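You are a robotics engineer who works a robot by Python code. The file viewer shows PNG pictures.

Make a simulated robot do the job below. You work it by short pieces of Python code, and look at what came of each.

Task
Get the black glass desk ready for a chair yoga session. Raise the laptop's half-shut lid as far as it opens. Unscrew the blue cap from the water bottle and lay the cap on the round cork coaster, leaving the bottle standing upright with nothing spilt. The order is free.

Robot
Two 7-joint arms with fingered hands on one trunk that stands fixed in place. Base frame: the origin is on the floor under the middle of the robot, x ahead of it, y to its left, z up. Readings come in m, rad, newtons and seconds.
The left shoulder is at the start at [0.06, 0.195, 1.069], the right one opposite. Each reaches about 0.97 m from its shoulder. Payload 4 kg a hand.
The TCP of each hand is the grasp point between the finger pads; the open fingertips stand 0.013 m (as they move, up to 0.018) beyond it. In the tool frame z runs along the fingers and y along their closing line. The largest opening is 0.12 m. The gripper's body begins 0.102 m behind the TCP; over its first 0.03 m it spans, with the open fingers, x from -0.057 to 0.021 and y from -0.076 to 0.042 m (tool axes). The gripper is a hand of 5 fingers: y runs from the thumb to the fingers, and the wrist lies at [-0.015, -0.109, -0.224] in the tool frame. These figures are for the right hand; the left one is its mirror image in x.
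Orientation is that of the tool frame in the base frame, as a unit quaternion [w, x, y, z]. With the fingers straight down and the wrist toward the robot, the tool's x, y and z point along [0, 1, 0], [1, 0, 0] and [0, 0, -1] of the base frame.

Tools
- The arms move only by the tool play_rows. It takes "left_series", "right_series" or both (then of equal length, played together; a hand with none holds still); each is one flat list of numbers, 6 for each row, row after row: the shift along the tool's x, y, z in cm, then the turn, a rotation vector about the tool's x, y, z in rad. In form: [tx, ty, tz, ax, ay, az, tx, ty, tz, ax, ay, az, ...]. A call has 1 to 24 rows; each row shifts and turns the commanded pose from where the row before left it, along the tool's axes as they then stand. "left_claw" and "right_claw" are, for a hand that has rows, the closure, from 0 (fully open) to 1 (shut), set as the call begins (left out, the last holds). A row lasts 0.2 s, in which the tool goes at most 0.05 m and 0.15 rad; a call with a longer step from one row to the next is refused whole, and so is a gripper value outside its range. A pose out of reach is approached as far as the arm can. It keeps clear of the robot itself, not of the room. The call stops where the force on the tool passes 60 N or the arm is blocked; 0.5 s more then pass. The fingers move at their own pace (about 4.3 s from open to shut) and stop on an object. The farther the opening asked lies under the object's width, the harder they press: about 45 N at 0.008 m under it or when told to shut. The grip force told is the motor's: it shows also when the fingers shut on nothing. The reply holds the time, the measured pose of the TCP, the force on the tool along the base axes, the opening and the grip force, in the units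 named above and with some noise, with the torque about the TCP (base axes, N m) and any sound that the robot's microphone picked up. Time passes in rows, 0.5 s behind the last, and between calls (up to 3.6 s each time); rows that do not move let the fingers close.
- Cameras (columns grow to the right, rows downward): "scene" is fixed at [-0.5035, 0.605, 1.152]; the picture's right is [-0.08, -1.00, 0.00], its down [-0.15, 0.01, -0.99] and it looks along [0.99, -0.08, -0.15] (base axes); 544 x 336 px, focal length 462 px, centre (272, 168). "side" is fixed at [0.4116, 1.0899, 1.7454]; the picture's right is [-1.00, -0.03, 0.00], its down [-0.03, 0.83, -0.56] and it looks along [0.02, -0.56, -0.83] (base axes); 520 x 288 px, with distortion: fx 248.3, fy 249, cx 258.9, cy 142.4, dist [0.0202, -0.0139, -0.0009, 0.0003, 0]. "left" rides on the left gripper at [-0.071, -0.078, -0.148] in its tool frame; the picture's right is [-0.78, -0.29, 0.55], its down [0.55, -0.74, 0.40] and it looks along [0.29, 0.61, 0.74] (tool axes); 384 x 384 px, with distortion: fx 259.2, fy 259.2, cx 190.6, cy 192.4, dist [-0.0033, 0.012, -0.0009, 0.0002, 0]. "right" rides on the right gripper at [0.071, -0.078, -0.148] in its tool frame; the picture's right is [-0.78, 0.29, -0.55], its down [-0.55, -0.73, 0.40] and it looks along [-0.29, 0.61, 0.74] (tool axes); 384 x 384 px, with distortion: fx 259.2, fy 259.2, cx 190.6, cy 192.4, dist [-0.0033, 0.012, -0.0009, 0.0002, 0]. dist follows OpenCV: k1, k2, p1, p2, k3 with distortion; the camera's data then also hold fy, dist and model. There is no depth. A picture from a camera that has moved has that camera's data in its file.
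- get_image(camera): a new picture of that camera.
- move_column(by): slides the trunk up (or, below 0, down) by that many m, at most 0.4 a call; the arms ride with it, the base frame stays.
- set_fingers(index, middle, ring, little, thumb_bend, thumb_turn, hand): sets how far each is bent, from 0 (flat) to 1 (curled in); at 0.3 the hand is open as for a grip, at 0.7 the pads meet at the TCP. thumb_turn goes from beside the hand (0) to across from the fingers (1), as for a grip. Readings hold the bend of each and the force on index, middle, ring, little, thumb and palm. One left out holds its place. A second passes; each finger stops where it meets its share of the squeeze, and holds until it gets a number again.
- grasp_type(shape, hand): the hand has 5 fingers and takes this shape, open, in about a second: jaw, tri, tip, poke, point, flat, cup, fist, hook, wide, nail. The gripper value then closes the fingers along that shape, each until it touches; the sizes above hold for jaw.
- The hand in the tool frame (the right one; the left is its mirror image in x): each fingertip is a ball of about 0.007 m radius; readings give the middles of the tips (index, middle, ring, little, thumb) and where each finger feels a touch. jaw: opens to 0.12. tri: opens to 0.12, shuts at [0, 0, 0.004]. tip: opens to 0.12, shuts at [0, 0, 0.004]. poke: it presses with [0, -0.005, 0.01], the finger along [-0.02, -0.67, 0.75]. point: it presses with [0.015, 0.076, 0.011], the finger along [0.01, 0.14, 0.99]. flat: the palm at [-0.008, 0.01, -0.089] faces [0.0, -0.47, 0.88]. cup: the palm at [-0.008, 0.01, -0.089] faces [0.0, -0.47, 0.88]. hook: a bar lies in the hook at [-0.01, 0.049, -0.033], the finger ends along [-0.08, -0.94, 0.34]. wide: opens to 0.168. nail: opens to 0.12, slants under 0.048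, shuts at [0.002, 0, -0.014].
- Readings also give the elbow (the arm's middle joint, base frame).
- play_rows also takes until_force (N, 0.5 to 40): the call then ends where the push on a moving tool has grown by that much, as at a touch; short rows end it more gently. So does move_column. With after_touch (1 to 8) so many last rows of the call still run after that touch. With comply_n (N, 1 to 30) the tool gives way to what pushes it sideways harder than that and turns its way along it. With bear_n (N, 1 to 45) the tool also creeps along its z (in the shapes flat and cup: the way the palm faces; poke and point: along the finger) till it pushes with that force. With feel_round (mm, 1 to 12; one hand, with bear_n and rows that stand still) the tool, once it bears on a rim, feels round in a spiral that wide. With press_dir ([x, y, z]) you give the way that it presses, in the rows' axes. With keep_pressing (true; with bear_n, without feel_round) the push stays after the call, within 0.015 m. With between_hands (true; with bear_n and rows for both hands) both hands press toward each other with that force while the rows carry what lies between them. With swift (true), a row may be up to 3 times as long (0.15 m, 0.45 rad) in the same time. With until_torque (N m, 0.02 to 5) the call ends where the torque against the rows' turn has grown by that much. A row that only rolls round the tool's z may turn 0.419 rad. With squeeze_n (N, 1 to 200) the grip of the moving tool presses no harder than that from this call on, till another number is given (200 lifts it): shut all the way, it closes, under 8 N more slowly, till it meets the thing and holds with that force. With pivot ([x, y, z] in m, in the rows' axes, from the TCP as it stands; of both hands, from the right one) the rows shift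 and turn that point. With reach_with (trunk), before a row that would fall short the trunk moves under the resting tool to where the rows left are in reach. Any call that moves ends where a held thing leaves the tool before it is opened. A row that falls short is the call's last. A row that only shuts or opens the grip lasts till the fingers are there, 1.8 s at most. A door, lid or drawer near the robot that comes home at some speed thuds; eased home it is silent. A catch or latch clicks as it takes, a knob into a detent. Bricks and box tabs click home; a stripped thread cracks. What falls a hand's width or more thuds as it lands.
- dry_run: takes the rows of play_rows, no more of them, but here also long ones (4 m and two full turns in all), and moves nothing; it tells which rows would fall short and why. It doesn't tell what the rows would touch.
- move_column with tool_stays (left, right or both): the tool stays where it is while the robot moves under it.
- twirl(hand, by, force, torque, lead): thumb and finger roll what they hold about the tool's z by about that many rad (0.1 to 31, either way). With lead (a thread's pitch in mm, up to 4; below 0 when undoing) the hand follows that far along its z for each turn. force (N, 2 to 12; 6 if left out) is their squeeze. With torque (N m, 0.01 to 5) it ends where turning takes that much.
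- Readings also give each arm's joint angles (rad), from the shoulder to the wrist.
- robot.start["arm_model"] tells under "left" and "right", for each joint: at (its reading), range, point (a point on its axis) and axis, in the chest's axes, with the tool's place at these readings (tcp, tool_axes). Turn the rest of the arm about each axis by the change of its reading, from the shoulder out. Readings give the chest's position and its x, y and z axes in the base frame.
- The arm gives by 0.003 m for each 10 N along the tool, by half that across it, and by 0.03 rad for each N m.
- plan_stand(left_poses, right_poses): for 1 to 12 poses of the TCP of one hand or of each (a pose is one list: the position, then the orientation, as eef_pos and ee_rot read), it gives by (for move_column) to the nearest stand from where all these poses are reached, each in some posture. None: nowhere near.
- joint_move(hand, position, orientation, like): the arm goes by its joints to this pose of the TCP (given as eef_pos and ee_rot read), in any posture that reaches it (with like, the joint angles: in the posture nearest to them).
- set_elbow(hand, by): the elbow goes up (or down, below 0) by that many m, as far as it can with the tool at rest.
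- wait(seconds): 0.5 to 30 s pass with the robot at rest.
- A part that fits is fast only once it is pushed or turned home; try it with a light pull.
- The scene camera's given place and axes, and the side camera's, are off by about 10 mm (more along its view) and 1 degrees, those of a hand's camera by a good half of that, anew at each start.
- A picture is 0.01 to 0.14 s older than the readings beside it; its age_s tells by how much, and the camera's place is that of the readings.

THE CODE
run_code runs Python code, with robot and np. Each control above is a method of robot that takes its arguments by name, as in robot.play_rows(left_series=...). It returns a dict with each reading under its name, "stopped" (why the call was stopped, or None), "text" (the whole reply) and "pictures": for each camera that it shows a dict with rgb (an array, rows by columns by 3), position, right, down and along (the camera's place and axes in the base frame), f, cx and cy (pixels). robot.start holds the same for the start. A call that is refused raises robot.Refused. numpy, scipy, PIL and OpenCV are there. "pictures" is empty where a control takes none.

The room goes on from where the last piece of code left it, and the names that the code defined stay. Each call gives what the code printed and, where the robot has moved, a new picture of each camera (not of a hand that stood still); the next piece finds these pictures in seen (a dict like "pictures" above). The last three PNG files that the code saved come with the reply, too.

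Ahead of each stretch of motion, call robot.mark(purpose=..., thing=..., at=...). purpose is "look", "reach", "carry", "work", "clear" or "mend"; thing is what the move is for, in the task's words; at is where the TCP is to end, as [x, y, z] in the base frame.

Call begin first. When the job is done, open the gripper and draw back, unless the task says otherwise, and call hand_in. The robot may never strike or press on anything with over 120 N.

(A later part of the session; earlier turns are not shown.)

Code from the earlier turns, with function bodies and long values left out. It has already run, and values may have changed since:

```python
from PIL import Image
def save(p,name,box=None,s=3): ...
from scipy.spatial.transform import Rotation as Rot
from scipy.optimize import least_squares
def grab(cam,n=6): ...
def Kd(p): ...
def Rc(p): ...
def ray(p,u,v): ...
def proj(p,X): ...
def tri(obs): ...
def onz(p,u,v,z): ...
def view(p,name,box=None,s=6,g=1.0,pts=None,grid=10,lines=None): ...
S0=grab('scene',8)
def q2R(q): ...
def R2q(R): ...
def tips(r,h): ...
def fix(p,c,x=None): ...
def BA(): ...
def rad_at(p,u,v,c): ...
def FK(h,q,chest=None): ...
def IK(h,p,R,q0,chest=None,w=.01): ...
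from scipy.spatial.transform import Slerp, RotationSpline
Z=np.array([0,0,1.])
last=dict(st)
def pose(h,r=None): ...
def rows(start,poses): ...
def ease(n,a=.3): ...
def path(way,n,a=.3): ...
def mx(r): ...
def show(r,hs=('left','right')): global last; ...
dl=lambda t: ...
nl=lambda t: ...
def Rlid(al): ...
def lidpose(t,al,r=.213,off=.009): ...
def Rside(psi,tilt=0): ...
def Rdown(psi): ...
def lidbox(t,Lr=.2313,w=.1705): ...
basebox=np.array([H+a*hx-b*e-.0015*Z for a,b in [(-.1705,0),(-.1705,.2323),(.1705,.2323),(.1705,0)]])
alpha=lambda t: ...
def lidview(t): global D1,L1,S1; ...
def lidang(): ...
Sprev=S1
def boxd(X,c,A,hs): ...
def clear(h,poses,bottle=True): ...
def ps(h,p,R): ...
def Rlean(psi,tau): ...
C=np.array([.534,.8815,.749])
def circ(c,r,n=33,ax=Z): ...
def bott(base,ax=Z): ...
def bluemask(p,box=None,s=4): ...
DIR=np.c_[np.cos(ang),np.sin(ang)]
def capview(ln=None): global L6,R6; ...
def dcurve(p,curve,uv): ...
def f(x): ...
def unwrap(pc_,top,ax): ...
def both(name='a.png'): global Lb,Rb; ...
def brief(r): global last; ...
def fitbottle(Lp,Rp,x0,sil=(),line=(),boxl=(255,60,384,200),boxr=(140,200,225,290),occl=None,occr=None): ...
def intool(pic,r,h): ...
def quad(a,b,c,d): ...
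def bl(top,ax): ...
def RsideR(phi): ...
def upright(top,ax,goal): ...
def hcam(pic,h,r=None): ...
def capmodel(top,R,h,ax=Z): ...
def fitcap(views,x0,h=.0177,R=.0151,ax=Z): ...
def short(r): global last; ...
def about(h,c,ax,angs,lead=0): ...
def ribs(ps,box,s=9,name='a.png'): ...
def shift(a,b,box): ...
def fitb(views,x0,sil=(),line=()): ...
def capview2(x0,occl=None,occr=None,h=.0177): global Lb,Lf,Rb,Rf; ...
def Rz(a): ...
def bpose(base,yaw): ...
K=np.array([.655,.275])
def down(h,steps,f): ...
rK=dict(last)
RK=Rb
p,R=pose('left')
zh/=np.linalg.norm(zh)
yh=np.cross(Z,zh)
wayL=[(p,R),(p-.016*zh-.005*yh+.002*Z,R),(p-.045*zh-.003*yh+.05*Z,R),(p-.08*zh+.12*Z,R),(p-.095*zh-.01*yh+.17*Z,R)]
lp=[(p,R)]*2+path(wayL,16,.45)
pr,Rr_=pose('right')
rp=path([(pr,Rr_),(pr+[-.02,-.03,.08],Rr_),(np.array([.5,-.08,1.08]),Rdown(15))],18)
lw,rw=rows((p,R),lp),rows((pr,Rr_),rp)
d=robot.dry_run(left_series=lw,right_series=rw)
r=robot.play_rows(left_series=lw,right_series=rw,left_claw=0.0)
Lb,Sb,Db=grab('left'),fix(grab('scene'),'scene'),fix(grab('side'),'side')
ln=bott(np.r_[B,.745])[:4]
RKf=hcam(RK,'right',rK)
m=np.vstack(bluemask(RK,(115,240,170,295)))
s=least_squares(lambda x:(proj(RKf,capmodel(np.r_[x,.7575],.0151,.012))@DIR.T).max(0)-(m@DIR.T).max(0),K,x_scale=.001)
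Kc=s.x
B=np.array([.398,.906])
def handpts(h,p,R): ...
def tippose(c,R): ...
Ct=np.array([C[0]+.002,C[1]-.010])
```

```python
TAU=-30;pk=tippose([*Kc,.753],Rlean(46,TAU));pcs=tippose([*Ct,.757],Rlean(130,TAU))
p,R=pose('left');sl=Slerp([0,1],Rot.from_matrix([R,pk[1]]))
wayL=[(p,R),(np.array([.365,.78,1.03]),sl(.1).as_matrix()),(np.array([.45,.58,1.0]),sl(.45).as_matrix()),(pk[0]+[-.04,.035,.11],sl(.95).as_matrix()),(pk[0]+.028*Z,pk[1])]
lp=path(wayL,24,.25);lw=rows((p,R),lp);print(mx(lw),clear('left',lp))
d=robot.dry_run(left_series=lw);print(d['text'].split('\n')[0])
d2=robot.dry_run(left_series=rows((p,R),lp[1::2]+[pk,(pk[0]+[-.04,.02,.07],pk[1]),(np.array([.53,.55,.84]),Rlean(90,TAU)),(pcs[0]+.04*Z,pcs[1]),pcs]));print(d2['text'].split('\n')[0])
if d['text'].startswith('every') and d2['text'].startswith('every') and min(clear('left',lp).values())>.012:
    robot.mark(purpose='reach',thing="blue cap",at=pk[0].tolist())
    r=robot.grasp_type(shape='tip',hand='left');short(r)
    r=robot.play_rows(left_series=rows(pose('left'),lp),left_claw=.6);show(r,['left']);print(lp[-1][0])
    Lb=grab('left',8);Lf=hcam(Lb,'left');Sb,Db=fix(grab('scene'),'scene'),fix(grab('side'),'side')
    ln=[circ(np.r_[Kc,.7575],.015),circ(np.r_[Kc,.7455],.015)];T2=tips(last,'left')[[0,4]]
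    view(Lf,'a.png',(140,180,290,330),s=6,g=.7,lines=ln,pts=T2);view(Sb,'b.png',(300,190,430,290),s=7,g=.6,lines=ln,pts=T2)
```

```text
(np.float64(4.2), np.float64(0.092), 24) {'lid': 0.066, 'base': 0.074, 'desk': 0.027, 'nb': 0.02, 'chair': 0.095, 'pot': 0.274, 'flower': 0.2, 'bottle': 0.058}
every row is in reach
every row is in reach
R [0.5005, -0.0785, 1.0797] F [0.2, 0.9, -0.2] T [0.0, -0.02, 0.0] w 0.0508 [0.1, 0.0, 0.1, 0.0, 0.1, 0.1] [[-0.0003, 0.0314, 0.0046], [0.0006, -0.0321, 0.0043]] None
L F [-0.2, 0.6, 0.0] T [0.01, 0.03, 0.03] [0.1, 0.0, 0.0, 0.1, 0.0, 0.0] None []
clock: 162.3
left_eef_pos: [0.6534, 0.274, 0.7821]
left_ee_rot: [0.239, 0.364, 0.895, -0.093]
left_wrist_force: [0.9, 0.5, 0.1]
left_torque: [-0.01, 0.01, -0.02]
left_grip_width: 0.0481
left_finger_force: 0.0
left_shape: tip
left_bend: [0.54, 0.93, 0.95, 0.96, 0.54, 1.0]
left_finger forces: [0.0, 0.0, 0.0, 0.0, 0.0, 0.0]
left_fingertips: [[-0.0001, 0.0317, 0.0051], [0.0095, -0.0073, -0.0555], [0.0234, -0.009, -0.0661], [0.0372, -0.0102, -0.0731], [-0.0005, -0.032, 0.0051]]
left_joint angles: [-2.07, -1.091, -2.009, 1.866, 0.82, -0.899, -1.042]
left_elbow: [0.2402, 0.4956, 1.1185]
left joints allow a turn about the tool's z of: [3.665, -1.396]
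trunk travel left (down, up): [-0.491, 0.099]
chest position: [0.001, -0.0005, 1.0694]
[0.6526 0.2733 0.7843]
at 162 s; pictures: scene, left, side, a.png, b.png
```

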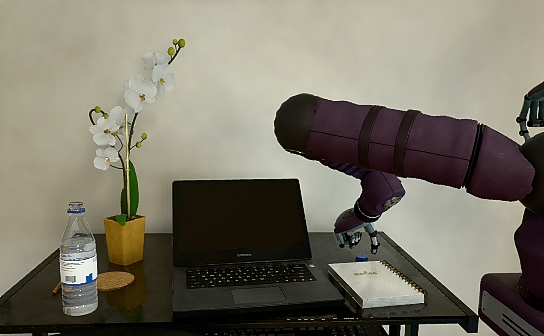

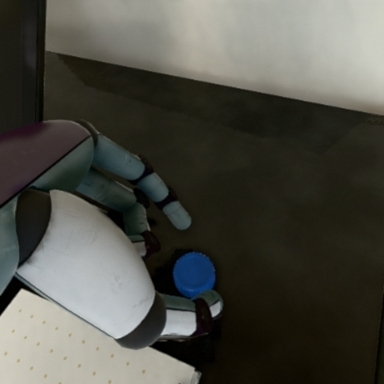

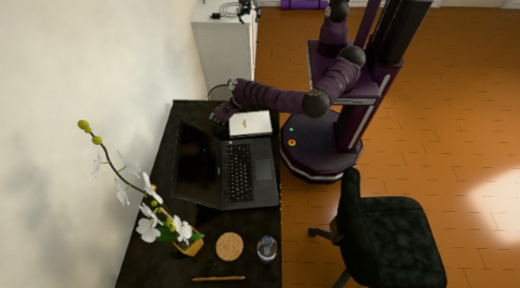

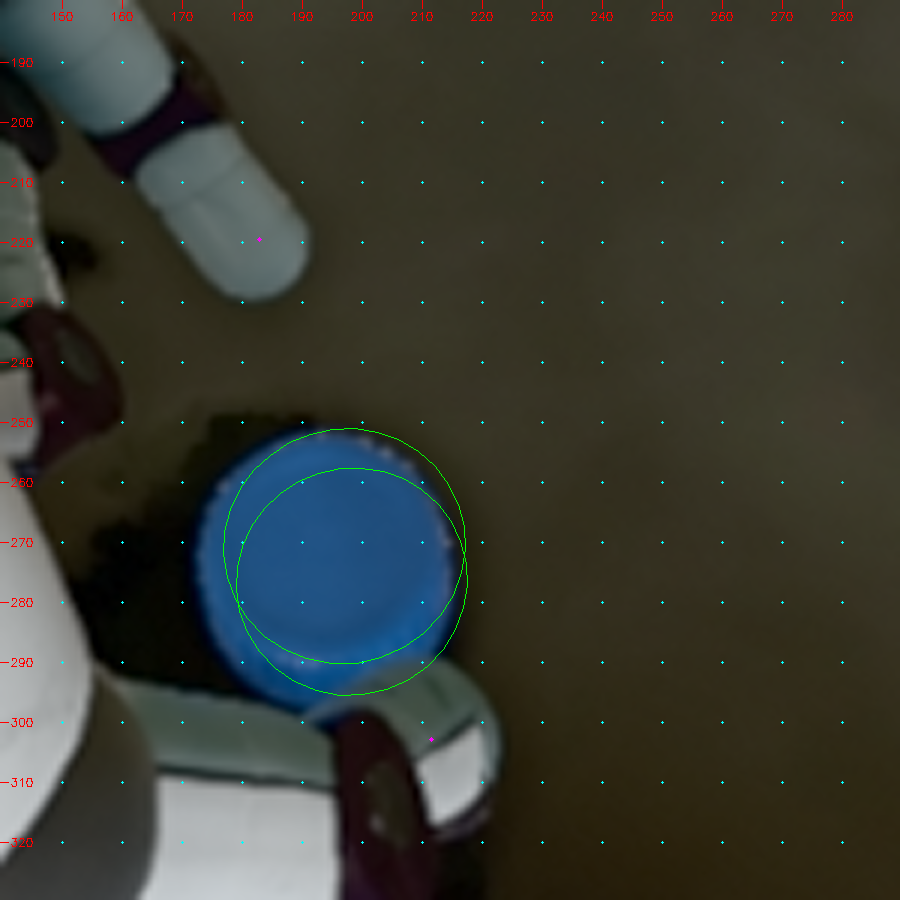

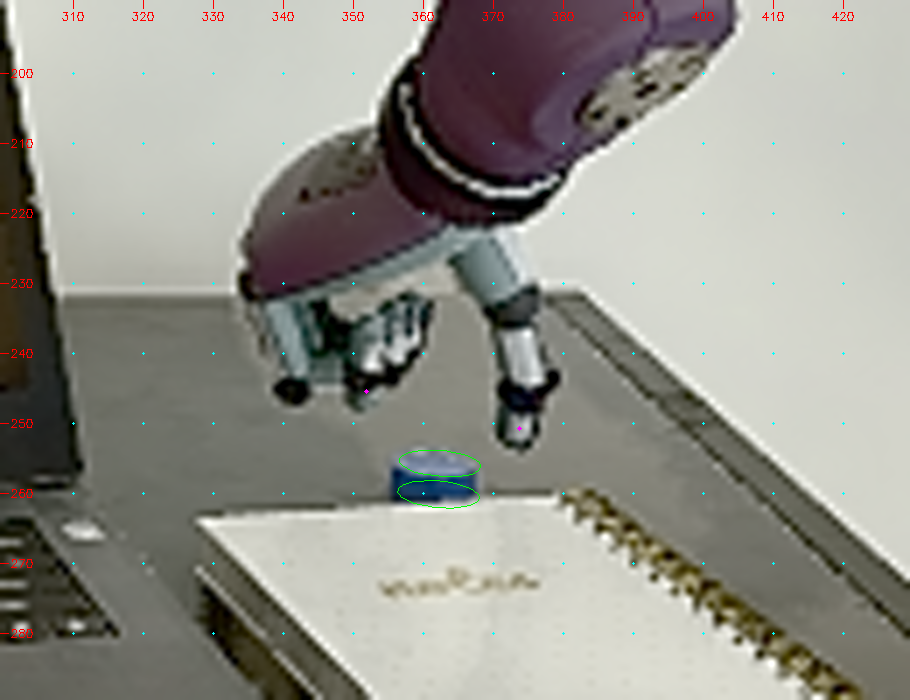

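```python
uv=proj(Lf,np.r_[Kc,.7575])[0]+[-2.9,.3];Kl=onz(Lf,*uv,.7575)[:2];print(Kl)
pk=tippose([*Kl,.753],Rlean(46,TAU));p,R=pose('left')
zs=p[2]-np.cumsum([.003,.005,.005,.005,.003]+[.001]*10)
lp=[(np.r_[p[:2]+(pk[0][:2]-p[:2])*min(1,(i+1)/3),z],pk[1]) for i,z in enumerate(zs)]
robot.mark(purpose='reach',thing="blue cap",at=pk[0].tolist())
r=robot.play_rows(left_series=rows((p,R),lp),left_claw=.65,until_force=2.0);show(r,['left']);print(tips(last,'left')[[0,4]])
Lb=grab('left',8);Lf=hcam(Lb,'left');Sb=fix(grab('scene'),'scene')
T2=tips(last,'left')[[0,4]];ln=[circ(np.r_[Kl,.7575],.015),T2,np.array([[*Kl,.7575],[*Kl,.7455]])]
view(Lf,'a.png',(130,190,270,330),s=6,g=.7,lines=ln,pts=T2);view(Sb,'b.png',(300,190,430,290),s=6,g=.6,pts=T2)
```

```text
[0.6528 0.2738]
clock: 165.1
left_eef_pos: [0.6522, 0.2742, 0.758]
left_ee_rot: [0.242, 0.362, 0.895, -0.098]
left_wrist_force: [-1.0, 0.5, 1.0]
left_torque: [-0.01, 0.01, 0.0]
left_grip_width: 0.0429
left_finger_force: 0.1
left_shape: tip
left_bend: [0.56, 0.93, 0.95, 0.96, 0.55, 1.0]
left_finger forces: [0.1, 0.0, 0.0, 0.1, 0.1, 0.0]
left_fingertips: [[0.0005, 0.0272, 0.0052], [0.0095, -0.008, -0.0559], [0.0234, -0.009, -0.0661], [0.037, -0.0106, -0.0739], [0.0002, -0.0284, 0.003]]
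left_joint angles: [-2.065, -1.136, -2.033, 1.855, 0.766, -0.887, -1.021]
left_elbow: [0.2455, 0.4947, 1.1001]
left joints allow a turn about the tool's z of: [4.363, -1.571]
trunk travel left (down, up): [-0.492, 0.098]
chest position: [0.001, -0.0005, 1.0694]
stopped in row 11 (left hand): the force on the tool changed by as much as was asked; the commanded pose now lies on the row's line, as far along as the tool got
[[0.6727 0.2922 0.7533]
 [0.6334 0.2529 0.7553]]
at 165 s; pictures: scene, left, side, a.png, b.png
```

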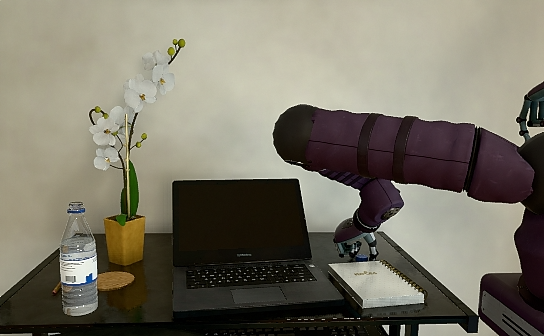

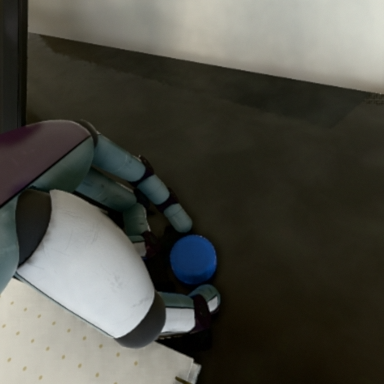

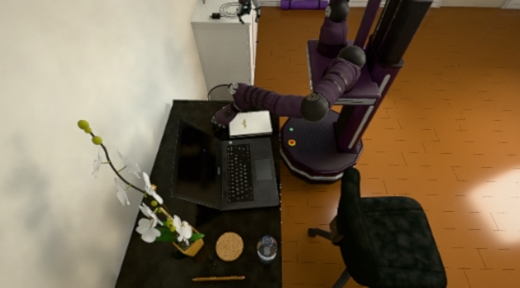

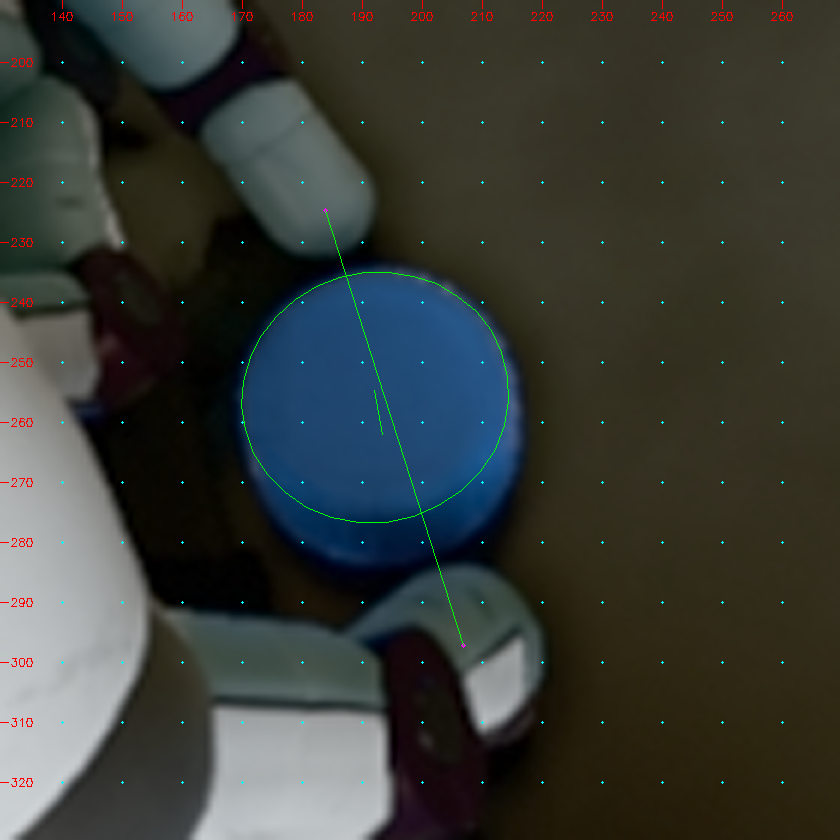

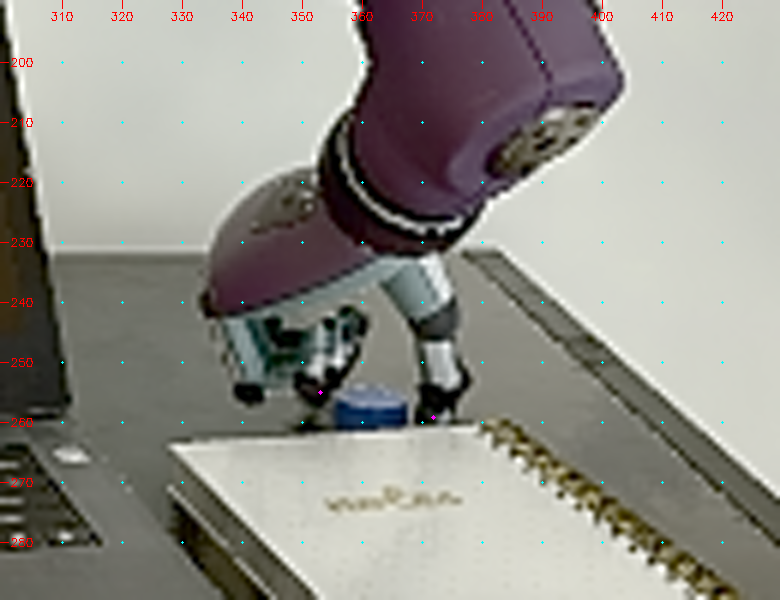

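```python
p,R=pose('left')
r=robot.play_rows(left_series=list(100*R.T@(-.001*Z))+[-.02,0,0]+[0.]*6*6,left_claw=1.0,squeeze_n=9,bear_n=3,press_dir=(R.T@-Z).tolist());show(r,['left']);print(tips(last,'left')[[0,4]])
La=grab('left');ppick=pose('left')
if .02<r['left_grip_width']<.034:
    p,R=pose('left')
    robot.mark(purpose='carry',thing="blue cap",at=pcs[0].tolist())
    r=robot.play_rows(left_series=rows((p,R),path([(p,R),(p+.04*Z,R)],8,.45)));show(r,['left'])
Lb=grab('left',8);Lf=hcam(Lb,'left');Sb=fix(grab('scene'),'scene');Rb=grab('right')
view(La,'a.png',(130,190,270,330),s=4,g=.7);view(Lf,'b.png',(130,190,270,330),s=4,g=.7);view(Sb,'c.png',(320,200,410,280),s=9,g=.6,pts=tips(last,'left')[[0,4]])
```

```text
clock: 167.2
left_eef_pos: [0.6524, 0.2739, 0.7577]
left_ee_rot: [0.245, 0.358, 0.896, -0.09]
left_wrist_force: [-0.3, -0.2, 2.5]
left_mean force: [-0.81, 0.13, 3.11]
left_torque: [-0.04, 0.03, 0.0]
left_grip_width: 0.0272
left_finger_force: 8.5
left_shape: tip
left_bend: [0.63, 1.0, 1.0, 1.0, 0.59, 1.0]
left_finger forces: [7.5, 0.1, 0.1, 0.1, 10.2, 0.0]
left_fingertips: [[-0.0003, 0.0181, 0.0053], [0.0078, -0.0067, -0.0684], [0.0242, -0.0064, -0.0784], [0.0377, -0.0072, -0.0841], [-0.001, -0.0223, 0.0032]]
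left_touch: [[0.0001, 0.0126, 0.0042], -, -, -, [0.0004, -0.0197, 0.0049]]
left_joint angles: [-2.066, -1.145, -2.032, 1.869, 0.731, -0.915, -0.991]
left_elbow: [0.2454, 0.4953, 1.096]
left joints allow a turn about the tool's z of: [4.538, -1.571]
trunk travel left (down, up): [-0.492, 0.098]
chest position: [0.0008, -0.0006, 1.0694]
[[0.667  0.2851 0.7535]
 [0.6389 0.256  0.7551]]
clock: 169.6
left_eef_pos: [0.651, 0.2745, 0.7961]
left_ee_rot: [0.246, 0.358, 0.896, -0.089]
left_wrist_force: [0.7, 0.6, -1.0]
left_torque: [-0.01, 0.0, -0.02]
left_grip_width: 0.0268
left_finger_force: 4.4
left_shape: tip
left_bend: [0.62, 0.99, 1.0, 1.0, 0.6, 1.0]
left_finger forces: [3.6, 0.0, 0.0, 0.1, 3.5, 0.0]
left_fingertips: [[0.0, 0.0196, 0.0054], [0.0074, -0.0059, -0.0669], [0.0232, -0.0069, -0.0763], [0.0385, -0.0086, -0.0818], [-0.0004, -0.0243, 0.004]]
left_touch: [[-0.0002, 0.0142, 0.0039], -, -, -, [-0.0006, -0.0172, 0.0032]]
left_joint angles: [-2.059, -1.068, -1.984, 1.89, 0.827, -0.918, -1.025]
left_elbow: [0.2421, 0.4938, 1.1271]
left joints allow a turn about the tool's z of: [4.538, -1.571]
trunk travel left (down, up): [-0.492, 0.098]
chest position: [0.001, -0.0005, 1.0694]
at 170 s; pictures: scene, left, side, a.png, b.png, c.png
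```

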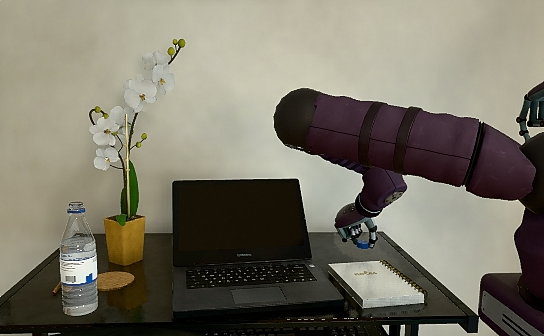

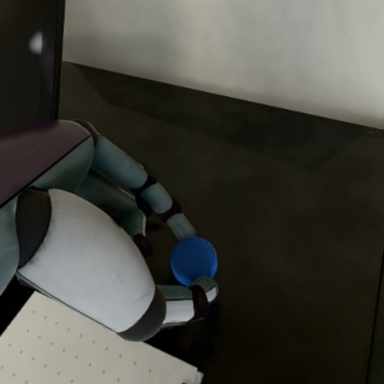

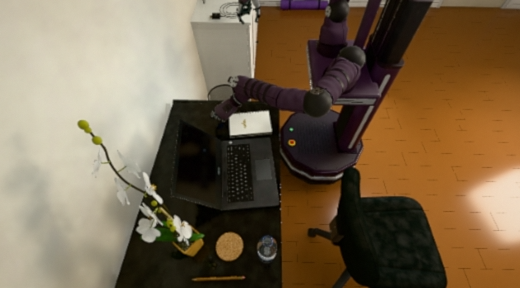

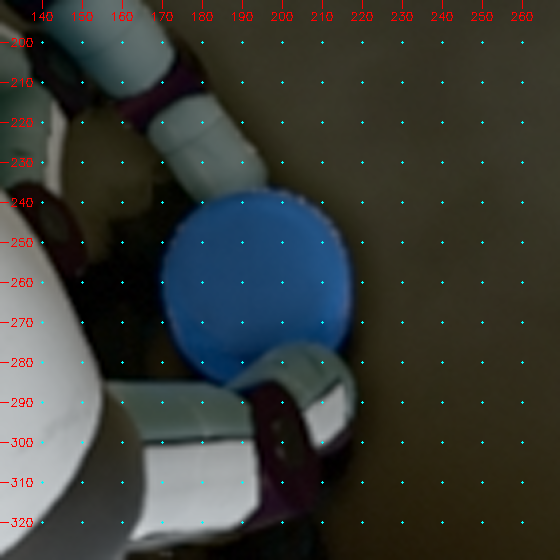

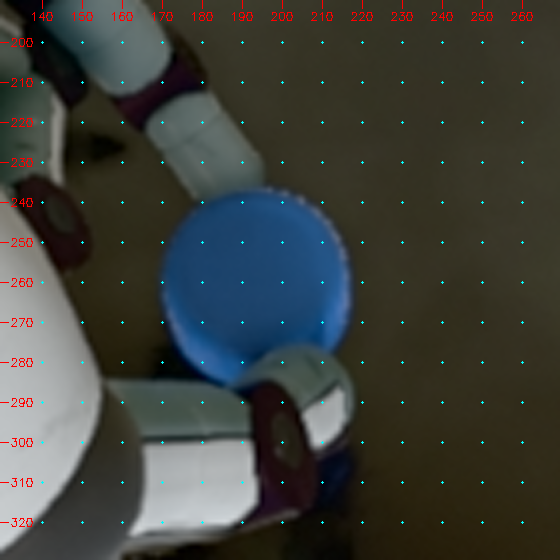

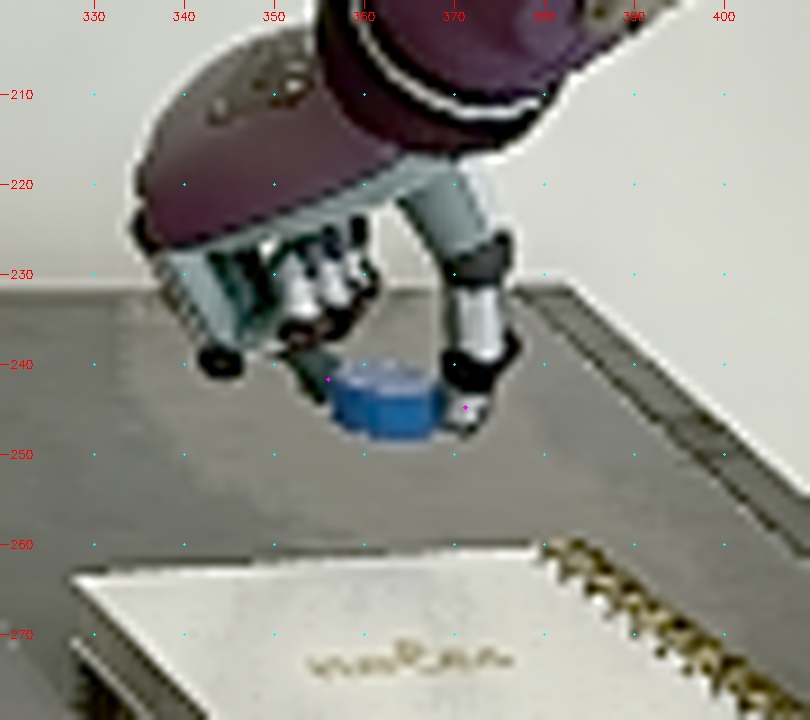

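```python
p,R=pose('left');capT=np.array([0,-.002,.0045])
Rp=Rz(84)@R;pe=np.r_[Ct,.759]-Rp@capT
wayL=[(p,R),(np.array([.58,.35,.85]),Rz(14)@R),(np.array([.52,.55,.865]),Rz(48)@R),(np.array([.525,.76,.84]),Rz(78)@R),(pe+[0,-.01,.035],Rp),(pe+.02*Z,Rp)]
lp=path(wayL,24,.3);lw=rows((p,R),lp);cl=clear('left',lp);print(mx(lw),cl,clear('left',[(pe,Rp)]))
d=robot.dry_run(left_series=lw);print(d['text'].split('\n')[0])
d2=robot.dry_run(left_series=rows((p,R),lp[1::2]+[(pe-.004*Z,Rp)]));print(d2['text'].split('\n')[0])
q=np.array(last['left_joint angles'])
for i,(p_,R_) in enumerate(lp):
    q,er=IK('left',p_,R_,q)
    if i%4==3: print(q.round(2),FK('left',q)[2][[3,5]].round(2).tolist())
if d['text'].startswith('every') and d2['text'].startswith('every') and min(cl.values())>.018:
    robot.mark(purpose='carry',thing="blue cap",at=pe.tolist())
    r=robot.play_rows(left_series=lw);show(r,['left']);print(lp[-1][0])
    Lb=grab('left',8);Lf=hcam(Lb,'left');Sb,Db=fix(grab('scene'),'scene'),fix(grab('side'),'side')
    p,R=pose('left');cc=p+R@capT
    ln=[circ(C,.053),circ(np.r_[cc[:2],.75],.015)]
    view(Lf,'a.png',s=2.5,g=.7,lines=ln,grid=0);view(Sb,'b.png',(40,150,240,330),s=5,g=.7,lines=ln)
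```

```text
(np.float64(3.74), np.float64(0.101), 24) {'lid': 0.052, 'base': 0.061, 'desk': 0.026, 'nb': 0.027, 'chair': 0.301, 'pot': 0.046, 'flower': 0.063, 'bottle': 0.044} {'lid': 0.075, 'base': 0.075, 'desk': 0.006, 'nb': 0.309, 'chair': 0.306, 'pot': 0.046, 'flower': 0.071, 'bottle': 0.044}
every row is in reach
every row is in reach
[-1.94 -0.96 -1.9   2.03  0.88 -1.   -0.93] [[0.2, 0.51, 1.16], [0.44, 0.29, 1.01]]
[-1.69 -0.81 -1.8   2.12  0.95 -1.09 -0.75] [[0.13, 0.52, 1.2], [0.4, 0.35, 1.04]]
[-1.58 -0.79 -1.81  1.94  1.02 -1.17 -0.69] [[0.1, 0.52, 1.21], [0.41, 0.43, 1.05]]
[-1.68 -0.92 -1.91  1.51  1.04 -1.25 -0.74] [[0.13, 0.53, 1.16], [0.46, 0.54, 1.03]]
[-1.86 -1.13 -1.97  0.9   1.01 -1.21 -0.93] [[0.19, 0.52, 1.1], [0.5, 0.66, 1.0]]
[-1.98 -1.26 -1.97  0.56  0.98 -1.1  -1.06] [[0.23, 0.51, 1.06], [0.51, 0.7, 0.97]]
clock: 175.0
left_eef_pos: [0.5336, 0.8715, 0.7832]
left_ee_rot: [0.242, -0.332, 0.906, 0.1]
left_wrist_force: [0.0, 0.2, 0.7]
left_torque: [0.01, 0.01, -0.01]
left_grip_width: 0.0268
left_finger_force: 3.7
left_shape: tip
left_bend: [0.62, 0.99, 1.0, 1.0, 0.59, 1.0]
left_finger forces: [3.6, 0.1, 0.0, 0.0, 3.6, 0.0]
left_fingertips: [[0.0, 0.0196, 0.0054], [0.0074, -0.0059, -0.0669], [0.0232, -0.0069, -0.0763], [0.0385, -0.0086, -0.0818], [0.0001, -0.0232, 0.0031]]
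left_touch: [[0.0004, 0.014, 0.0043], -, -, -, [-0.0001, -0.0166, 0.0025]]
left_joint angles: [-1.97, -1.257, -1.948, 0.581, 0.962, -1.114, -1.054]
left_elbow: [0.226, 0.5075, 1.0559]
left joints allow a turn about the tool's z of: [2.443, -0.175]
trunk travel left (down, up): [-0.492, 0.098]
chest position: [0.0012, 0.002, 1.0684]
[0.533  0.8715 0.7829]
at 175 s; pictures: scene, left, side, a.png, b.png
```

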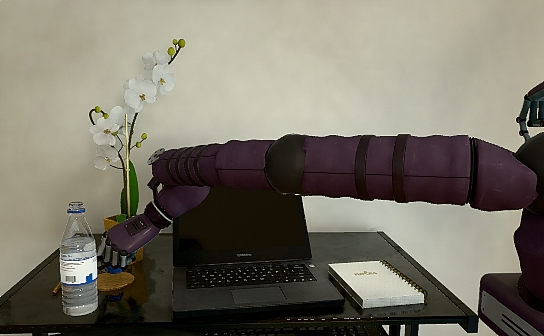

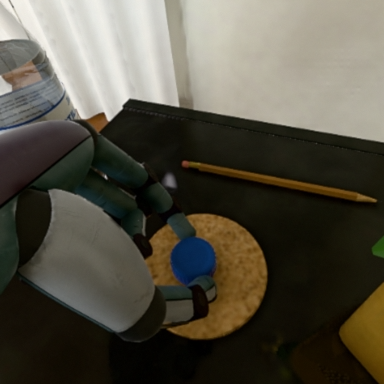

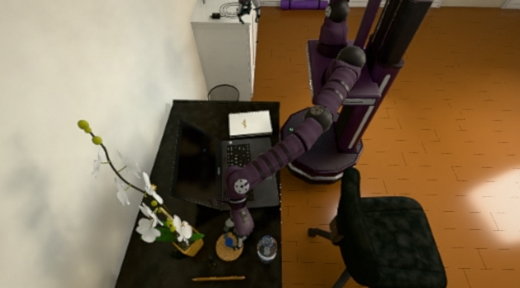

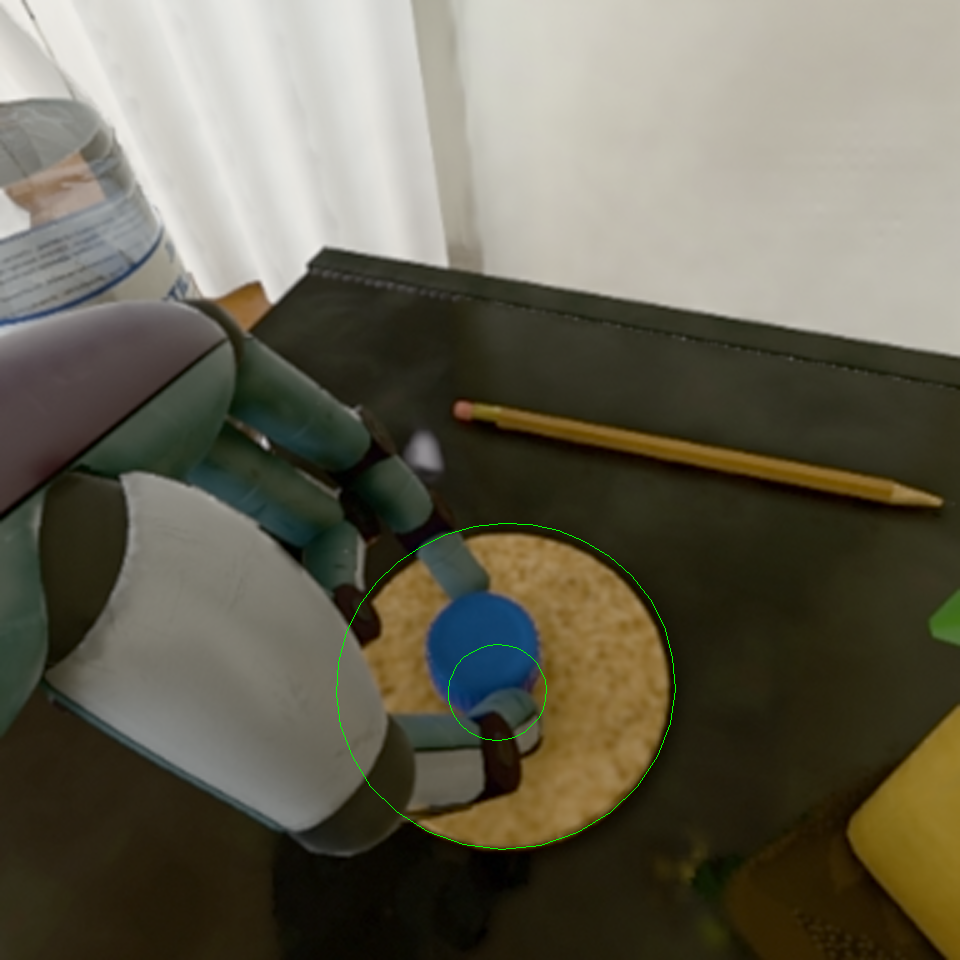

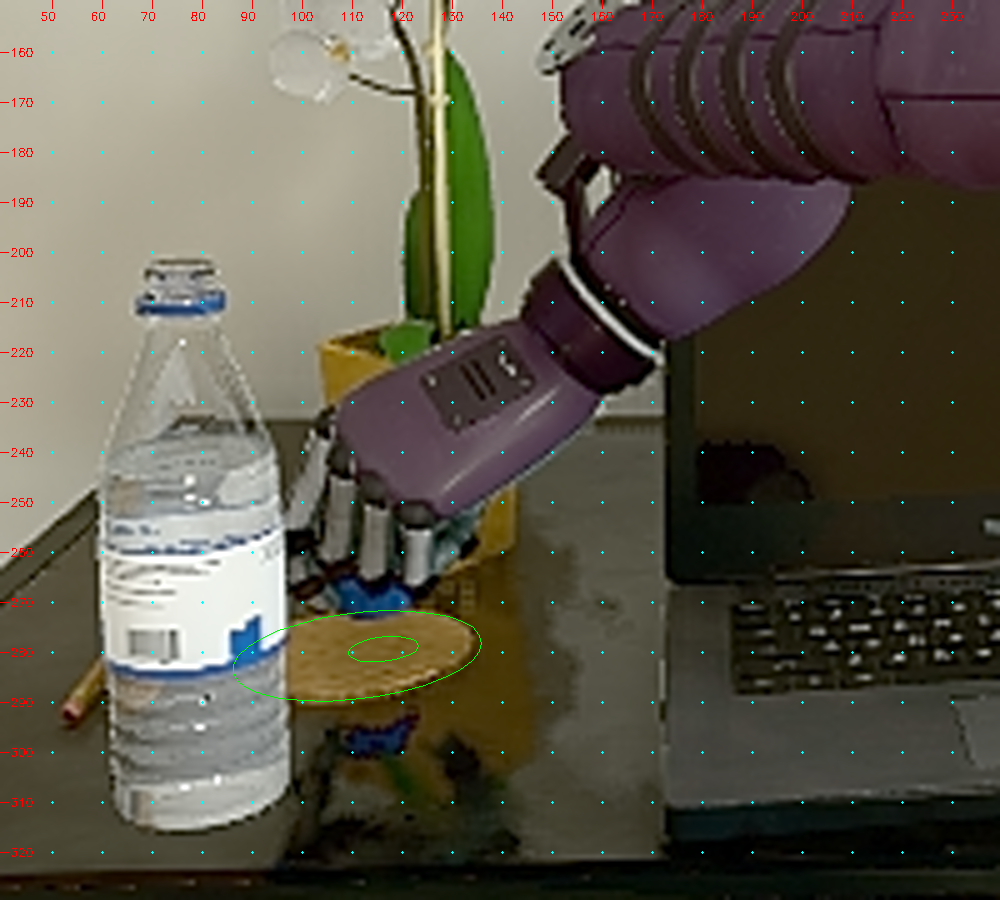

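```python
robot.mark(purpose='carry',thing="blue cap",at=pe.tolist())
r=down('left',[.003,.004,.004,.003]+[.0011]*11,2.0);show(r,['left'])
```

```text
clock: 177.9
left_eef_pos: [0.5331, 0.8714, 0.7643]
left_ee_rot: [0.242, -0.332, 0.906, 0.1]
left_wrist_force: [-0.3, 0.5, 0.6]
left_torque: [0.0, -0.03, 0.01]
left_grip_width: 0.0276
left_finger_force: 4.8
left_shape: tip
left_bend: [0.62, 0.99, 1.0, 1.0, 0.59, 1.0]
left_finger forces: [4.8, 0.0, 0.1, 0.1, 4.5, 0.1]
left_fingertips: [[0.0, 0.0196, 0.0054], [0.0082, -0.0054, -0.0674], [0.0232, -0.0069, -0.0763], [0.0385, -0.0086, -0.0818], [-0.0011, -0.0225, 0.0027]]
left_touch: [[0.001, 0.0147, 0.0038], -, -, -, [-0.0004, -0.0169, 0.0033]]
left_joint angles: [-1.983, -1.292, -1.946, 0.548, 0.941, -1.091, -1.049]
left_elbow: [0.229, 0.5021, 1.0451]
left joints allow a turn about the tool's z of: [2.443, -0.175]
trunk travel left (down, up): [-0.492, 0.098]
chest position: [0.0012, 0.002, 1.0684]
stopped in row 12 (left hand): the force on the tool changed by as much as was asked; the commanded pose now lies on the row's line, as far along as the tool got
at 178 s; pictures: scene, left, side
```

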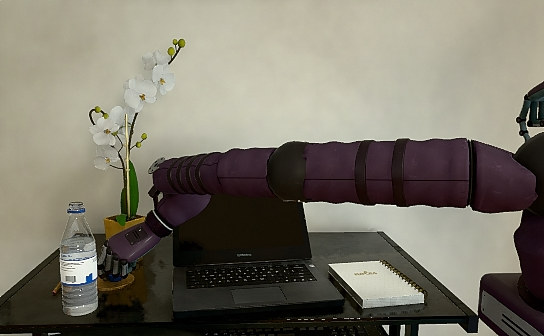

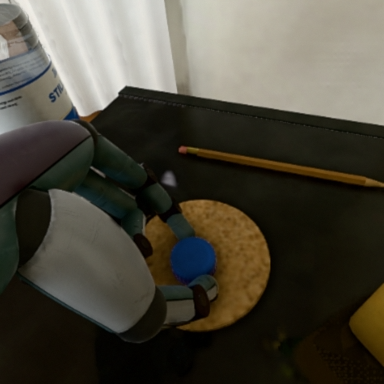

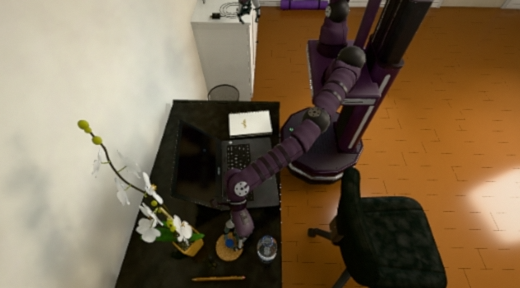

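```python
p,R=pose('left');end=np.array([.44,.6,1.08])
wayL=[(p,R),(p+[0,0,.03],R),(p+[-.005,-.06,.10],Rz(-4)@R),(np.array([.49,.7,.98]),Rz(-25)@R),(end,Rz(-50)@R)]
lp=[(p,R)]*3+path(wayL,19,.45);lw=rows((p,R),lp);cl=clear('left',lp[6:]);print(mx(lw),cl)
d=robot.dry_run(left_series=lw);print(d['text'].split('\n')[0])
assert d['text'].startswith('every') and min(cl[k] for k in('bottle','pot','flower','lid'))>.03
robot.mark(purpose='clear',thing="blue cap",at=end.tolist())
r=robot.play_rows(left_series=lw,left_claw=.56);brief(r)
SE,DE=grab('scene',8),grab('side',8)
Image.fromarray(np.vstack([S0['rgb'][150:],SE['rgb'][150:]]).astype(np.uint8)).resize((1632,1116),Image.BICUBIC).save('a.png')
view(fix(DE,'side'),'b.png',(130,90,300,288),s=5,g=.6,lines=[lidbox(130),basebox,circ(C,.053),circ([.3883,.9108,.745],.0325)])
view(fix(SE,'scene'),'c.png',(40,170,350,330),s=5,g=.7,lines=[lidbox(130,.234),basebox])
print('lid vs. at stop',shift(Sprev,SE,(280,172,310,200)))
```

```text
(np.float64(3.45), np.float64(0.092), 22) {'lid': 0.075, 'base': 0.092, 'desk': 0.052, 'nb': 0.325, 'chair': 0.309, 'pot': 0.047, 'flower': 0.06, 'bottle': 0.045}
every row is in reach
clock: 183.4
left_eef_pos: [0.4394, 0.601, 1.0798]
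left_ee_rot: [0.262, 0.08, 0.962, -0.011]
left_wrist_force: [-0.2, 0.2, 1.3]
left_torque: [-0.01, 0.0, -0.01]
left_grip_width: 0.0537
left_finger_force: 0.0
left_bend: [0.52, 0.93, 0.95, 0.96, 0.51, 1.0]
left_finger forces: [0.0, 0.0, 0.0, 0.0, 0.1, 0.0]
left_fingertips: [[-0.0001, 0.0335, 0.0043], [0.0081, -0.0078, -0.056], [0.0234, -0.0103, -0.0655], [0.0377, -0.0116, -0.0737], [-0.0003, -0.0345, 0.004]]
right_eef_pos: [0.4997, -0.0784, 1.0788]
right_ee_rot: [-0.001, 0.609, 0.793, -0.001]
right_wrist_force: [0.5, -0.8, -0.1]
right_torque: [0.02, -0.02, 0.0]
right_grip_width: 0.0508
right_finger_force: 0.0
right_bend: [0.54, 0.93, 0.95, 0.96, 0.53, 1.0]
right_finger forces: [0.1, 0.1, 0.0, 0.1, 0.1, 0.0]
right_fingertips: [[-0.0003, 0.0314, 0.0046], [-0.008, -0.0076, -0.0563], [-0.0233, -0.0097, -0.0658], [-0.0375, -0.0105, -0.0732], [0.0006, -0.0321, 0.0043]]
left joints allow a turn about the tool's z of: [1.047, -5.585]
lid vs. at stop (array([0.  , 0.01], dtype=float32), 1.0)
at 183 s; pictures: scene, left, side, a.png, b.png, c.png
```

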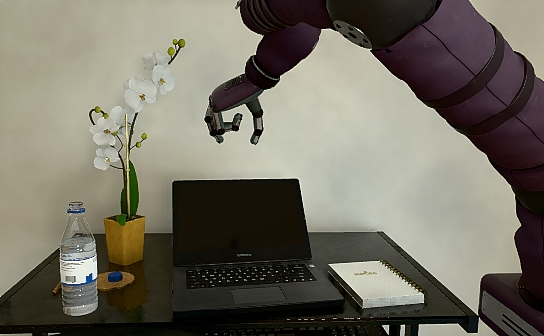

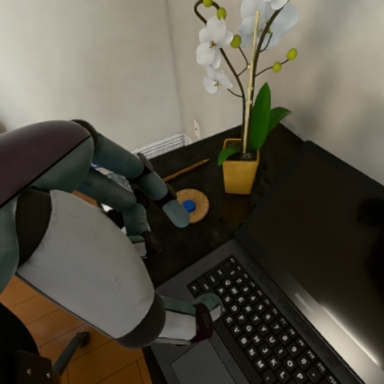

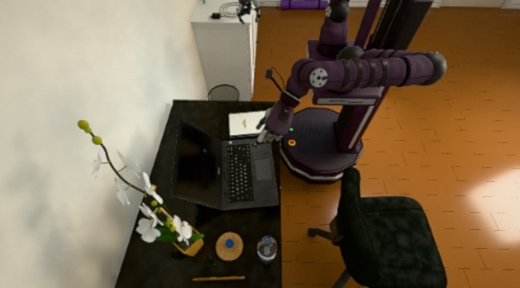

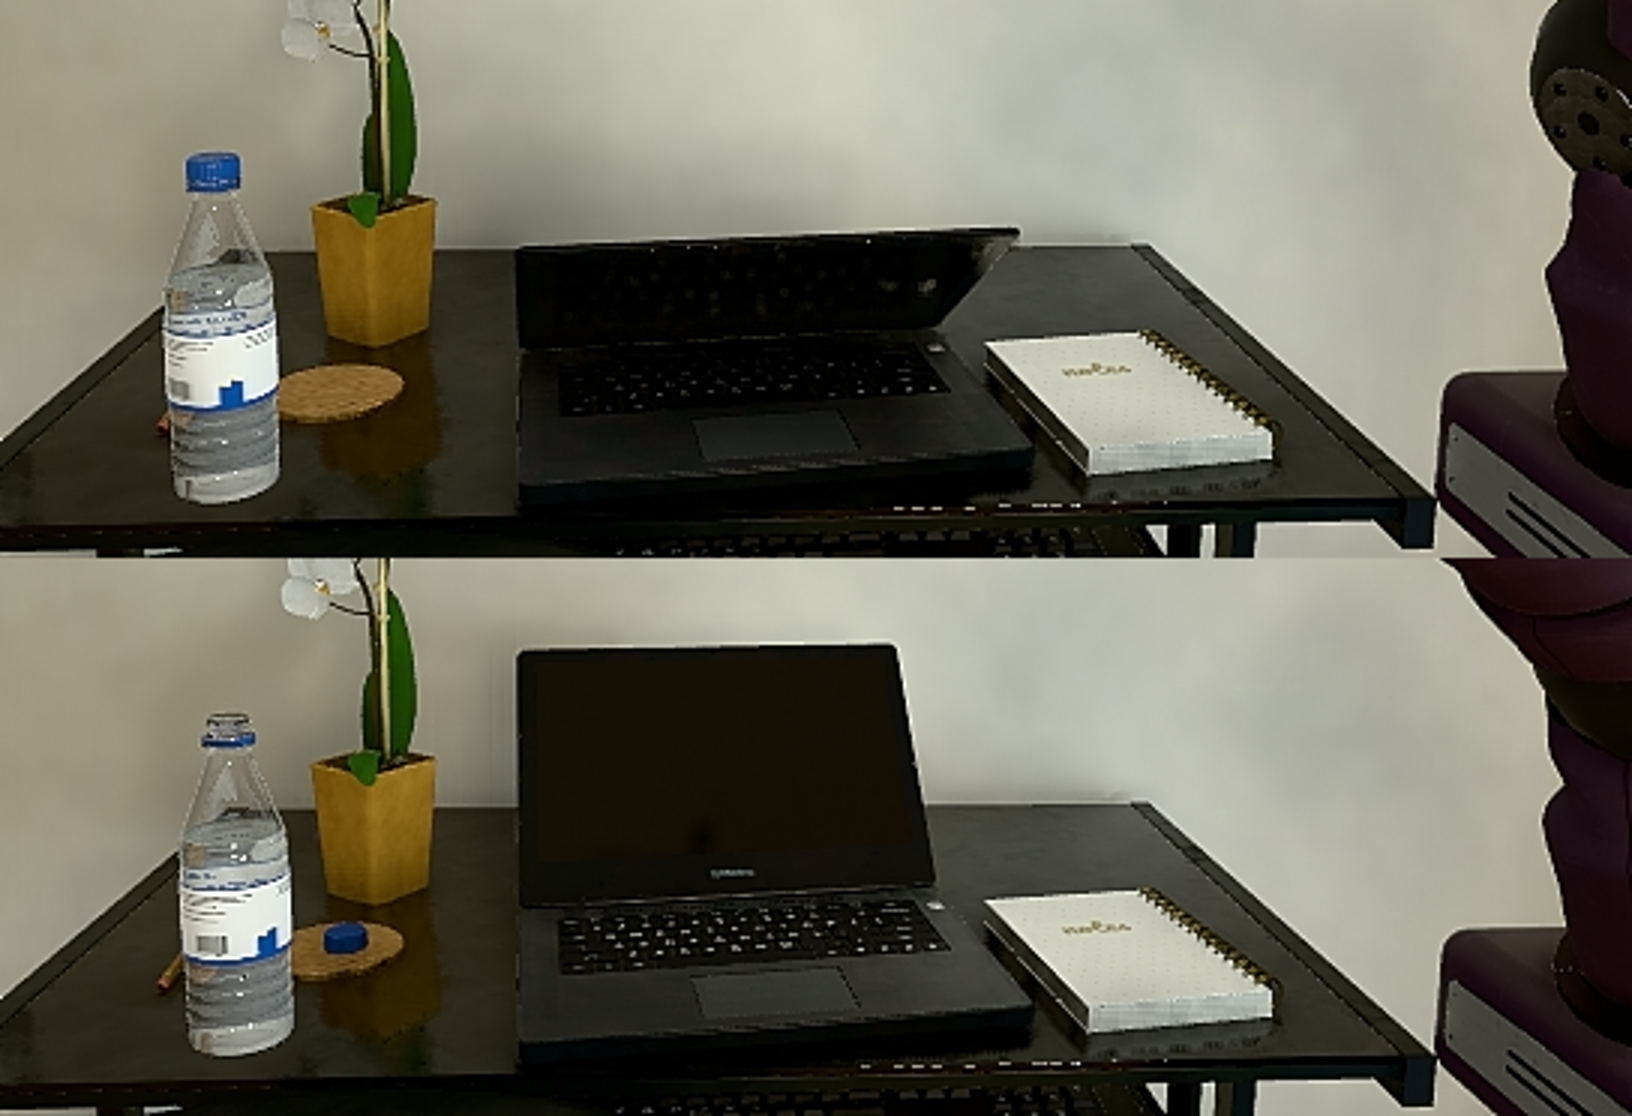

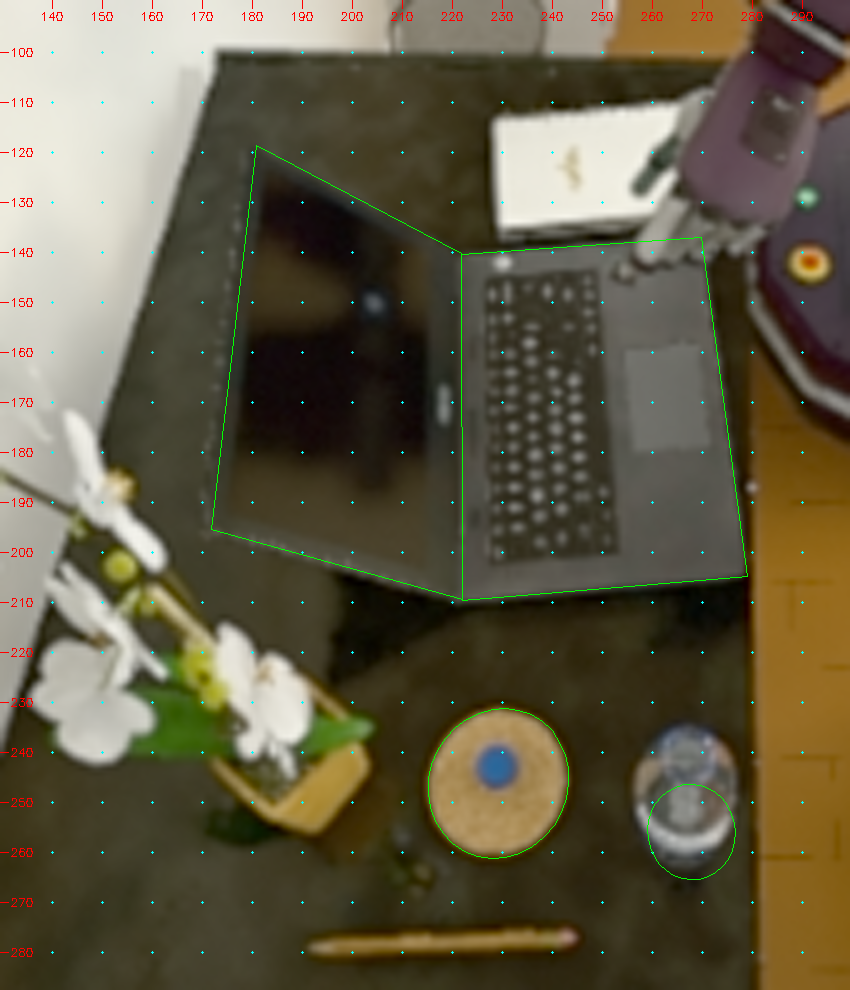

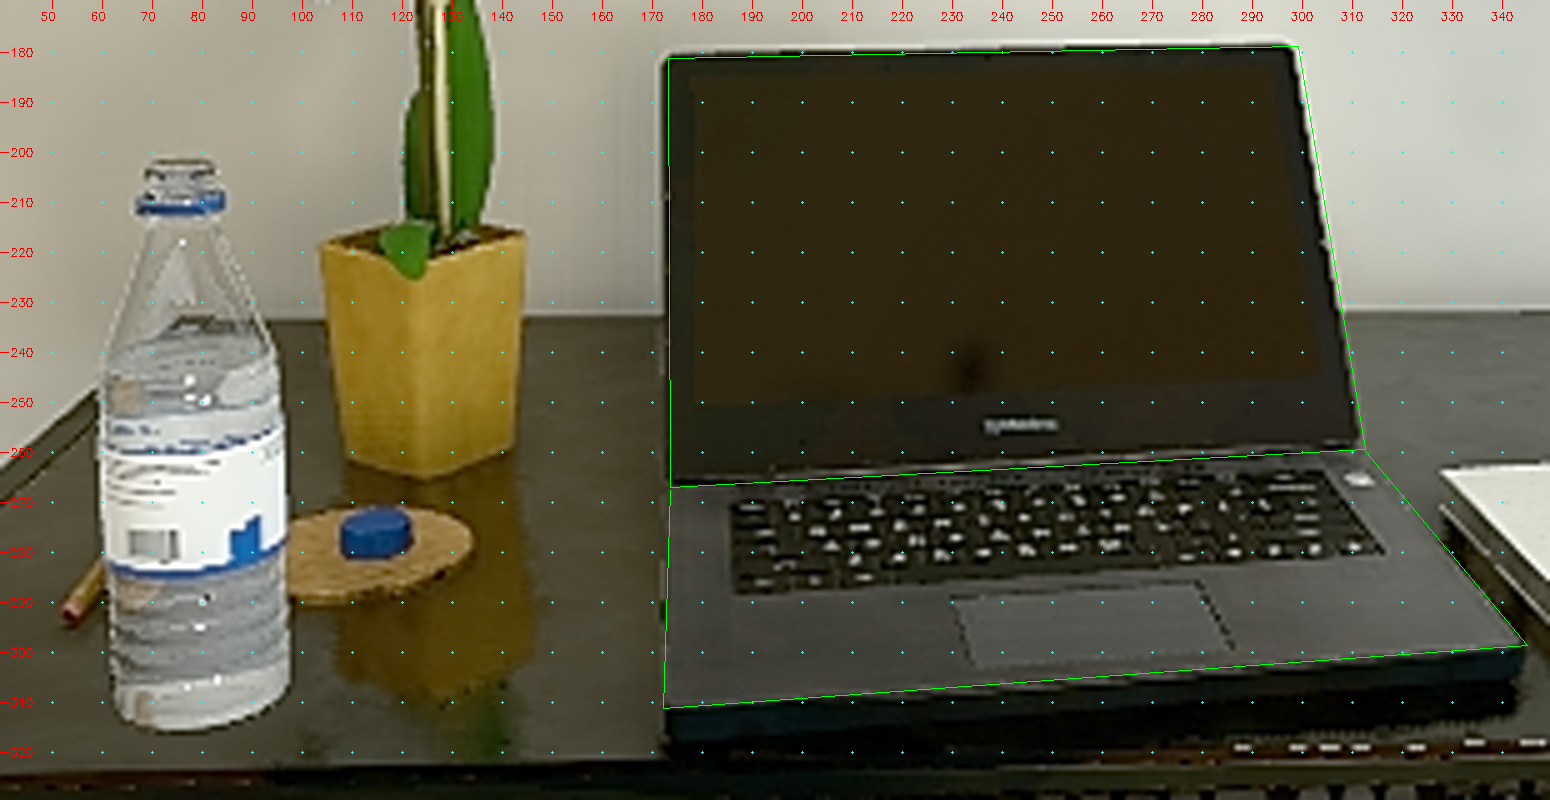

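Request:
hand_in()

```text
Handed in.
```

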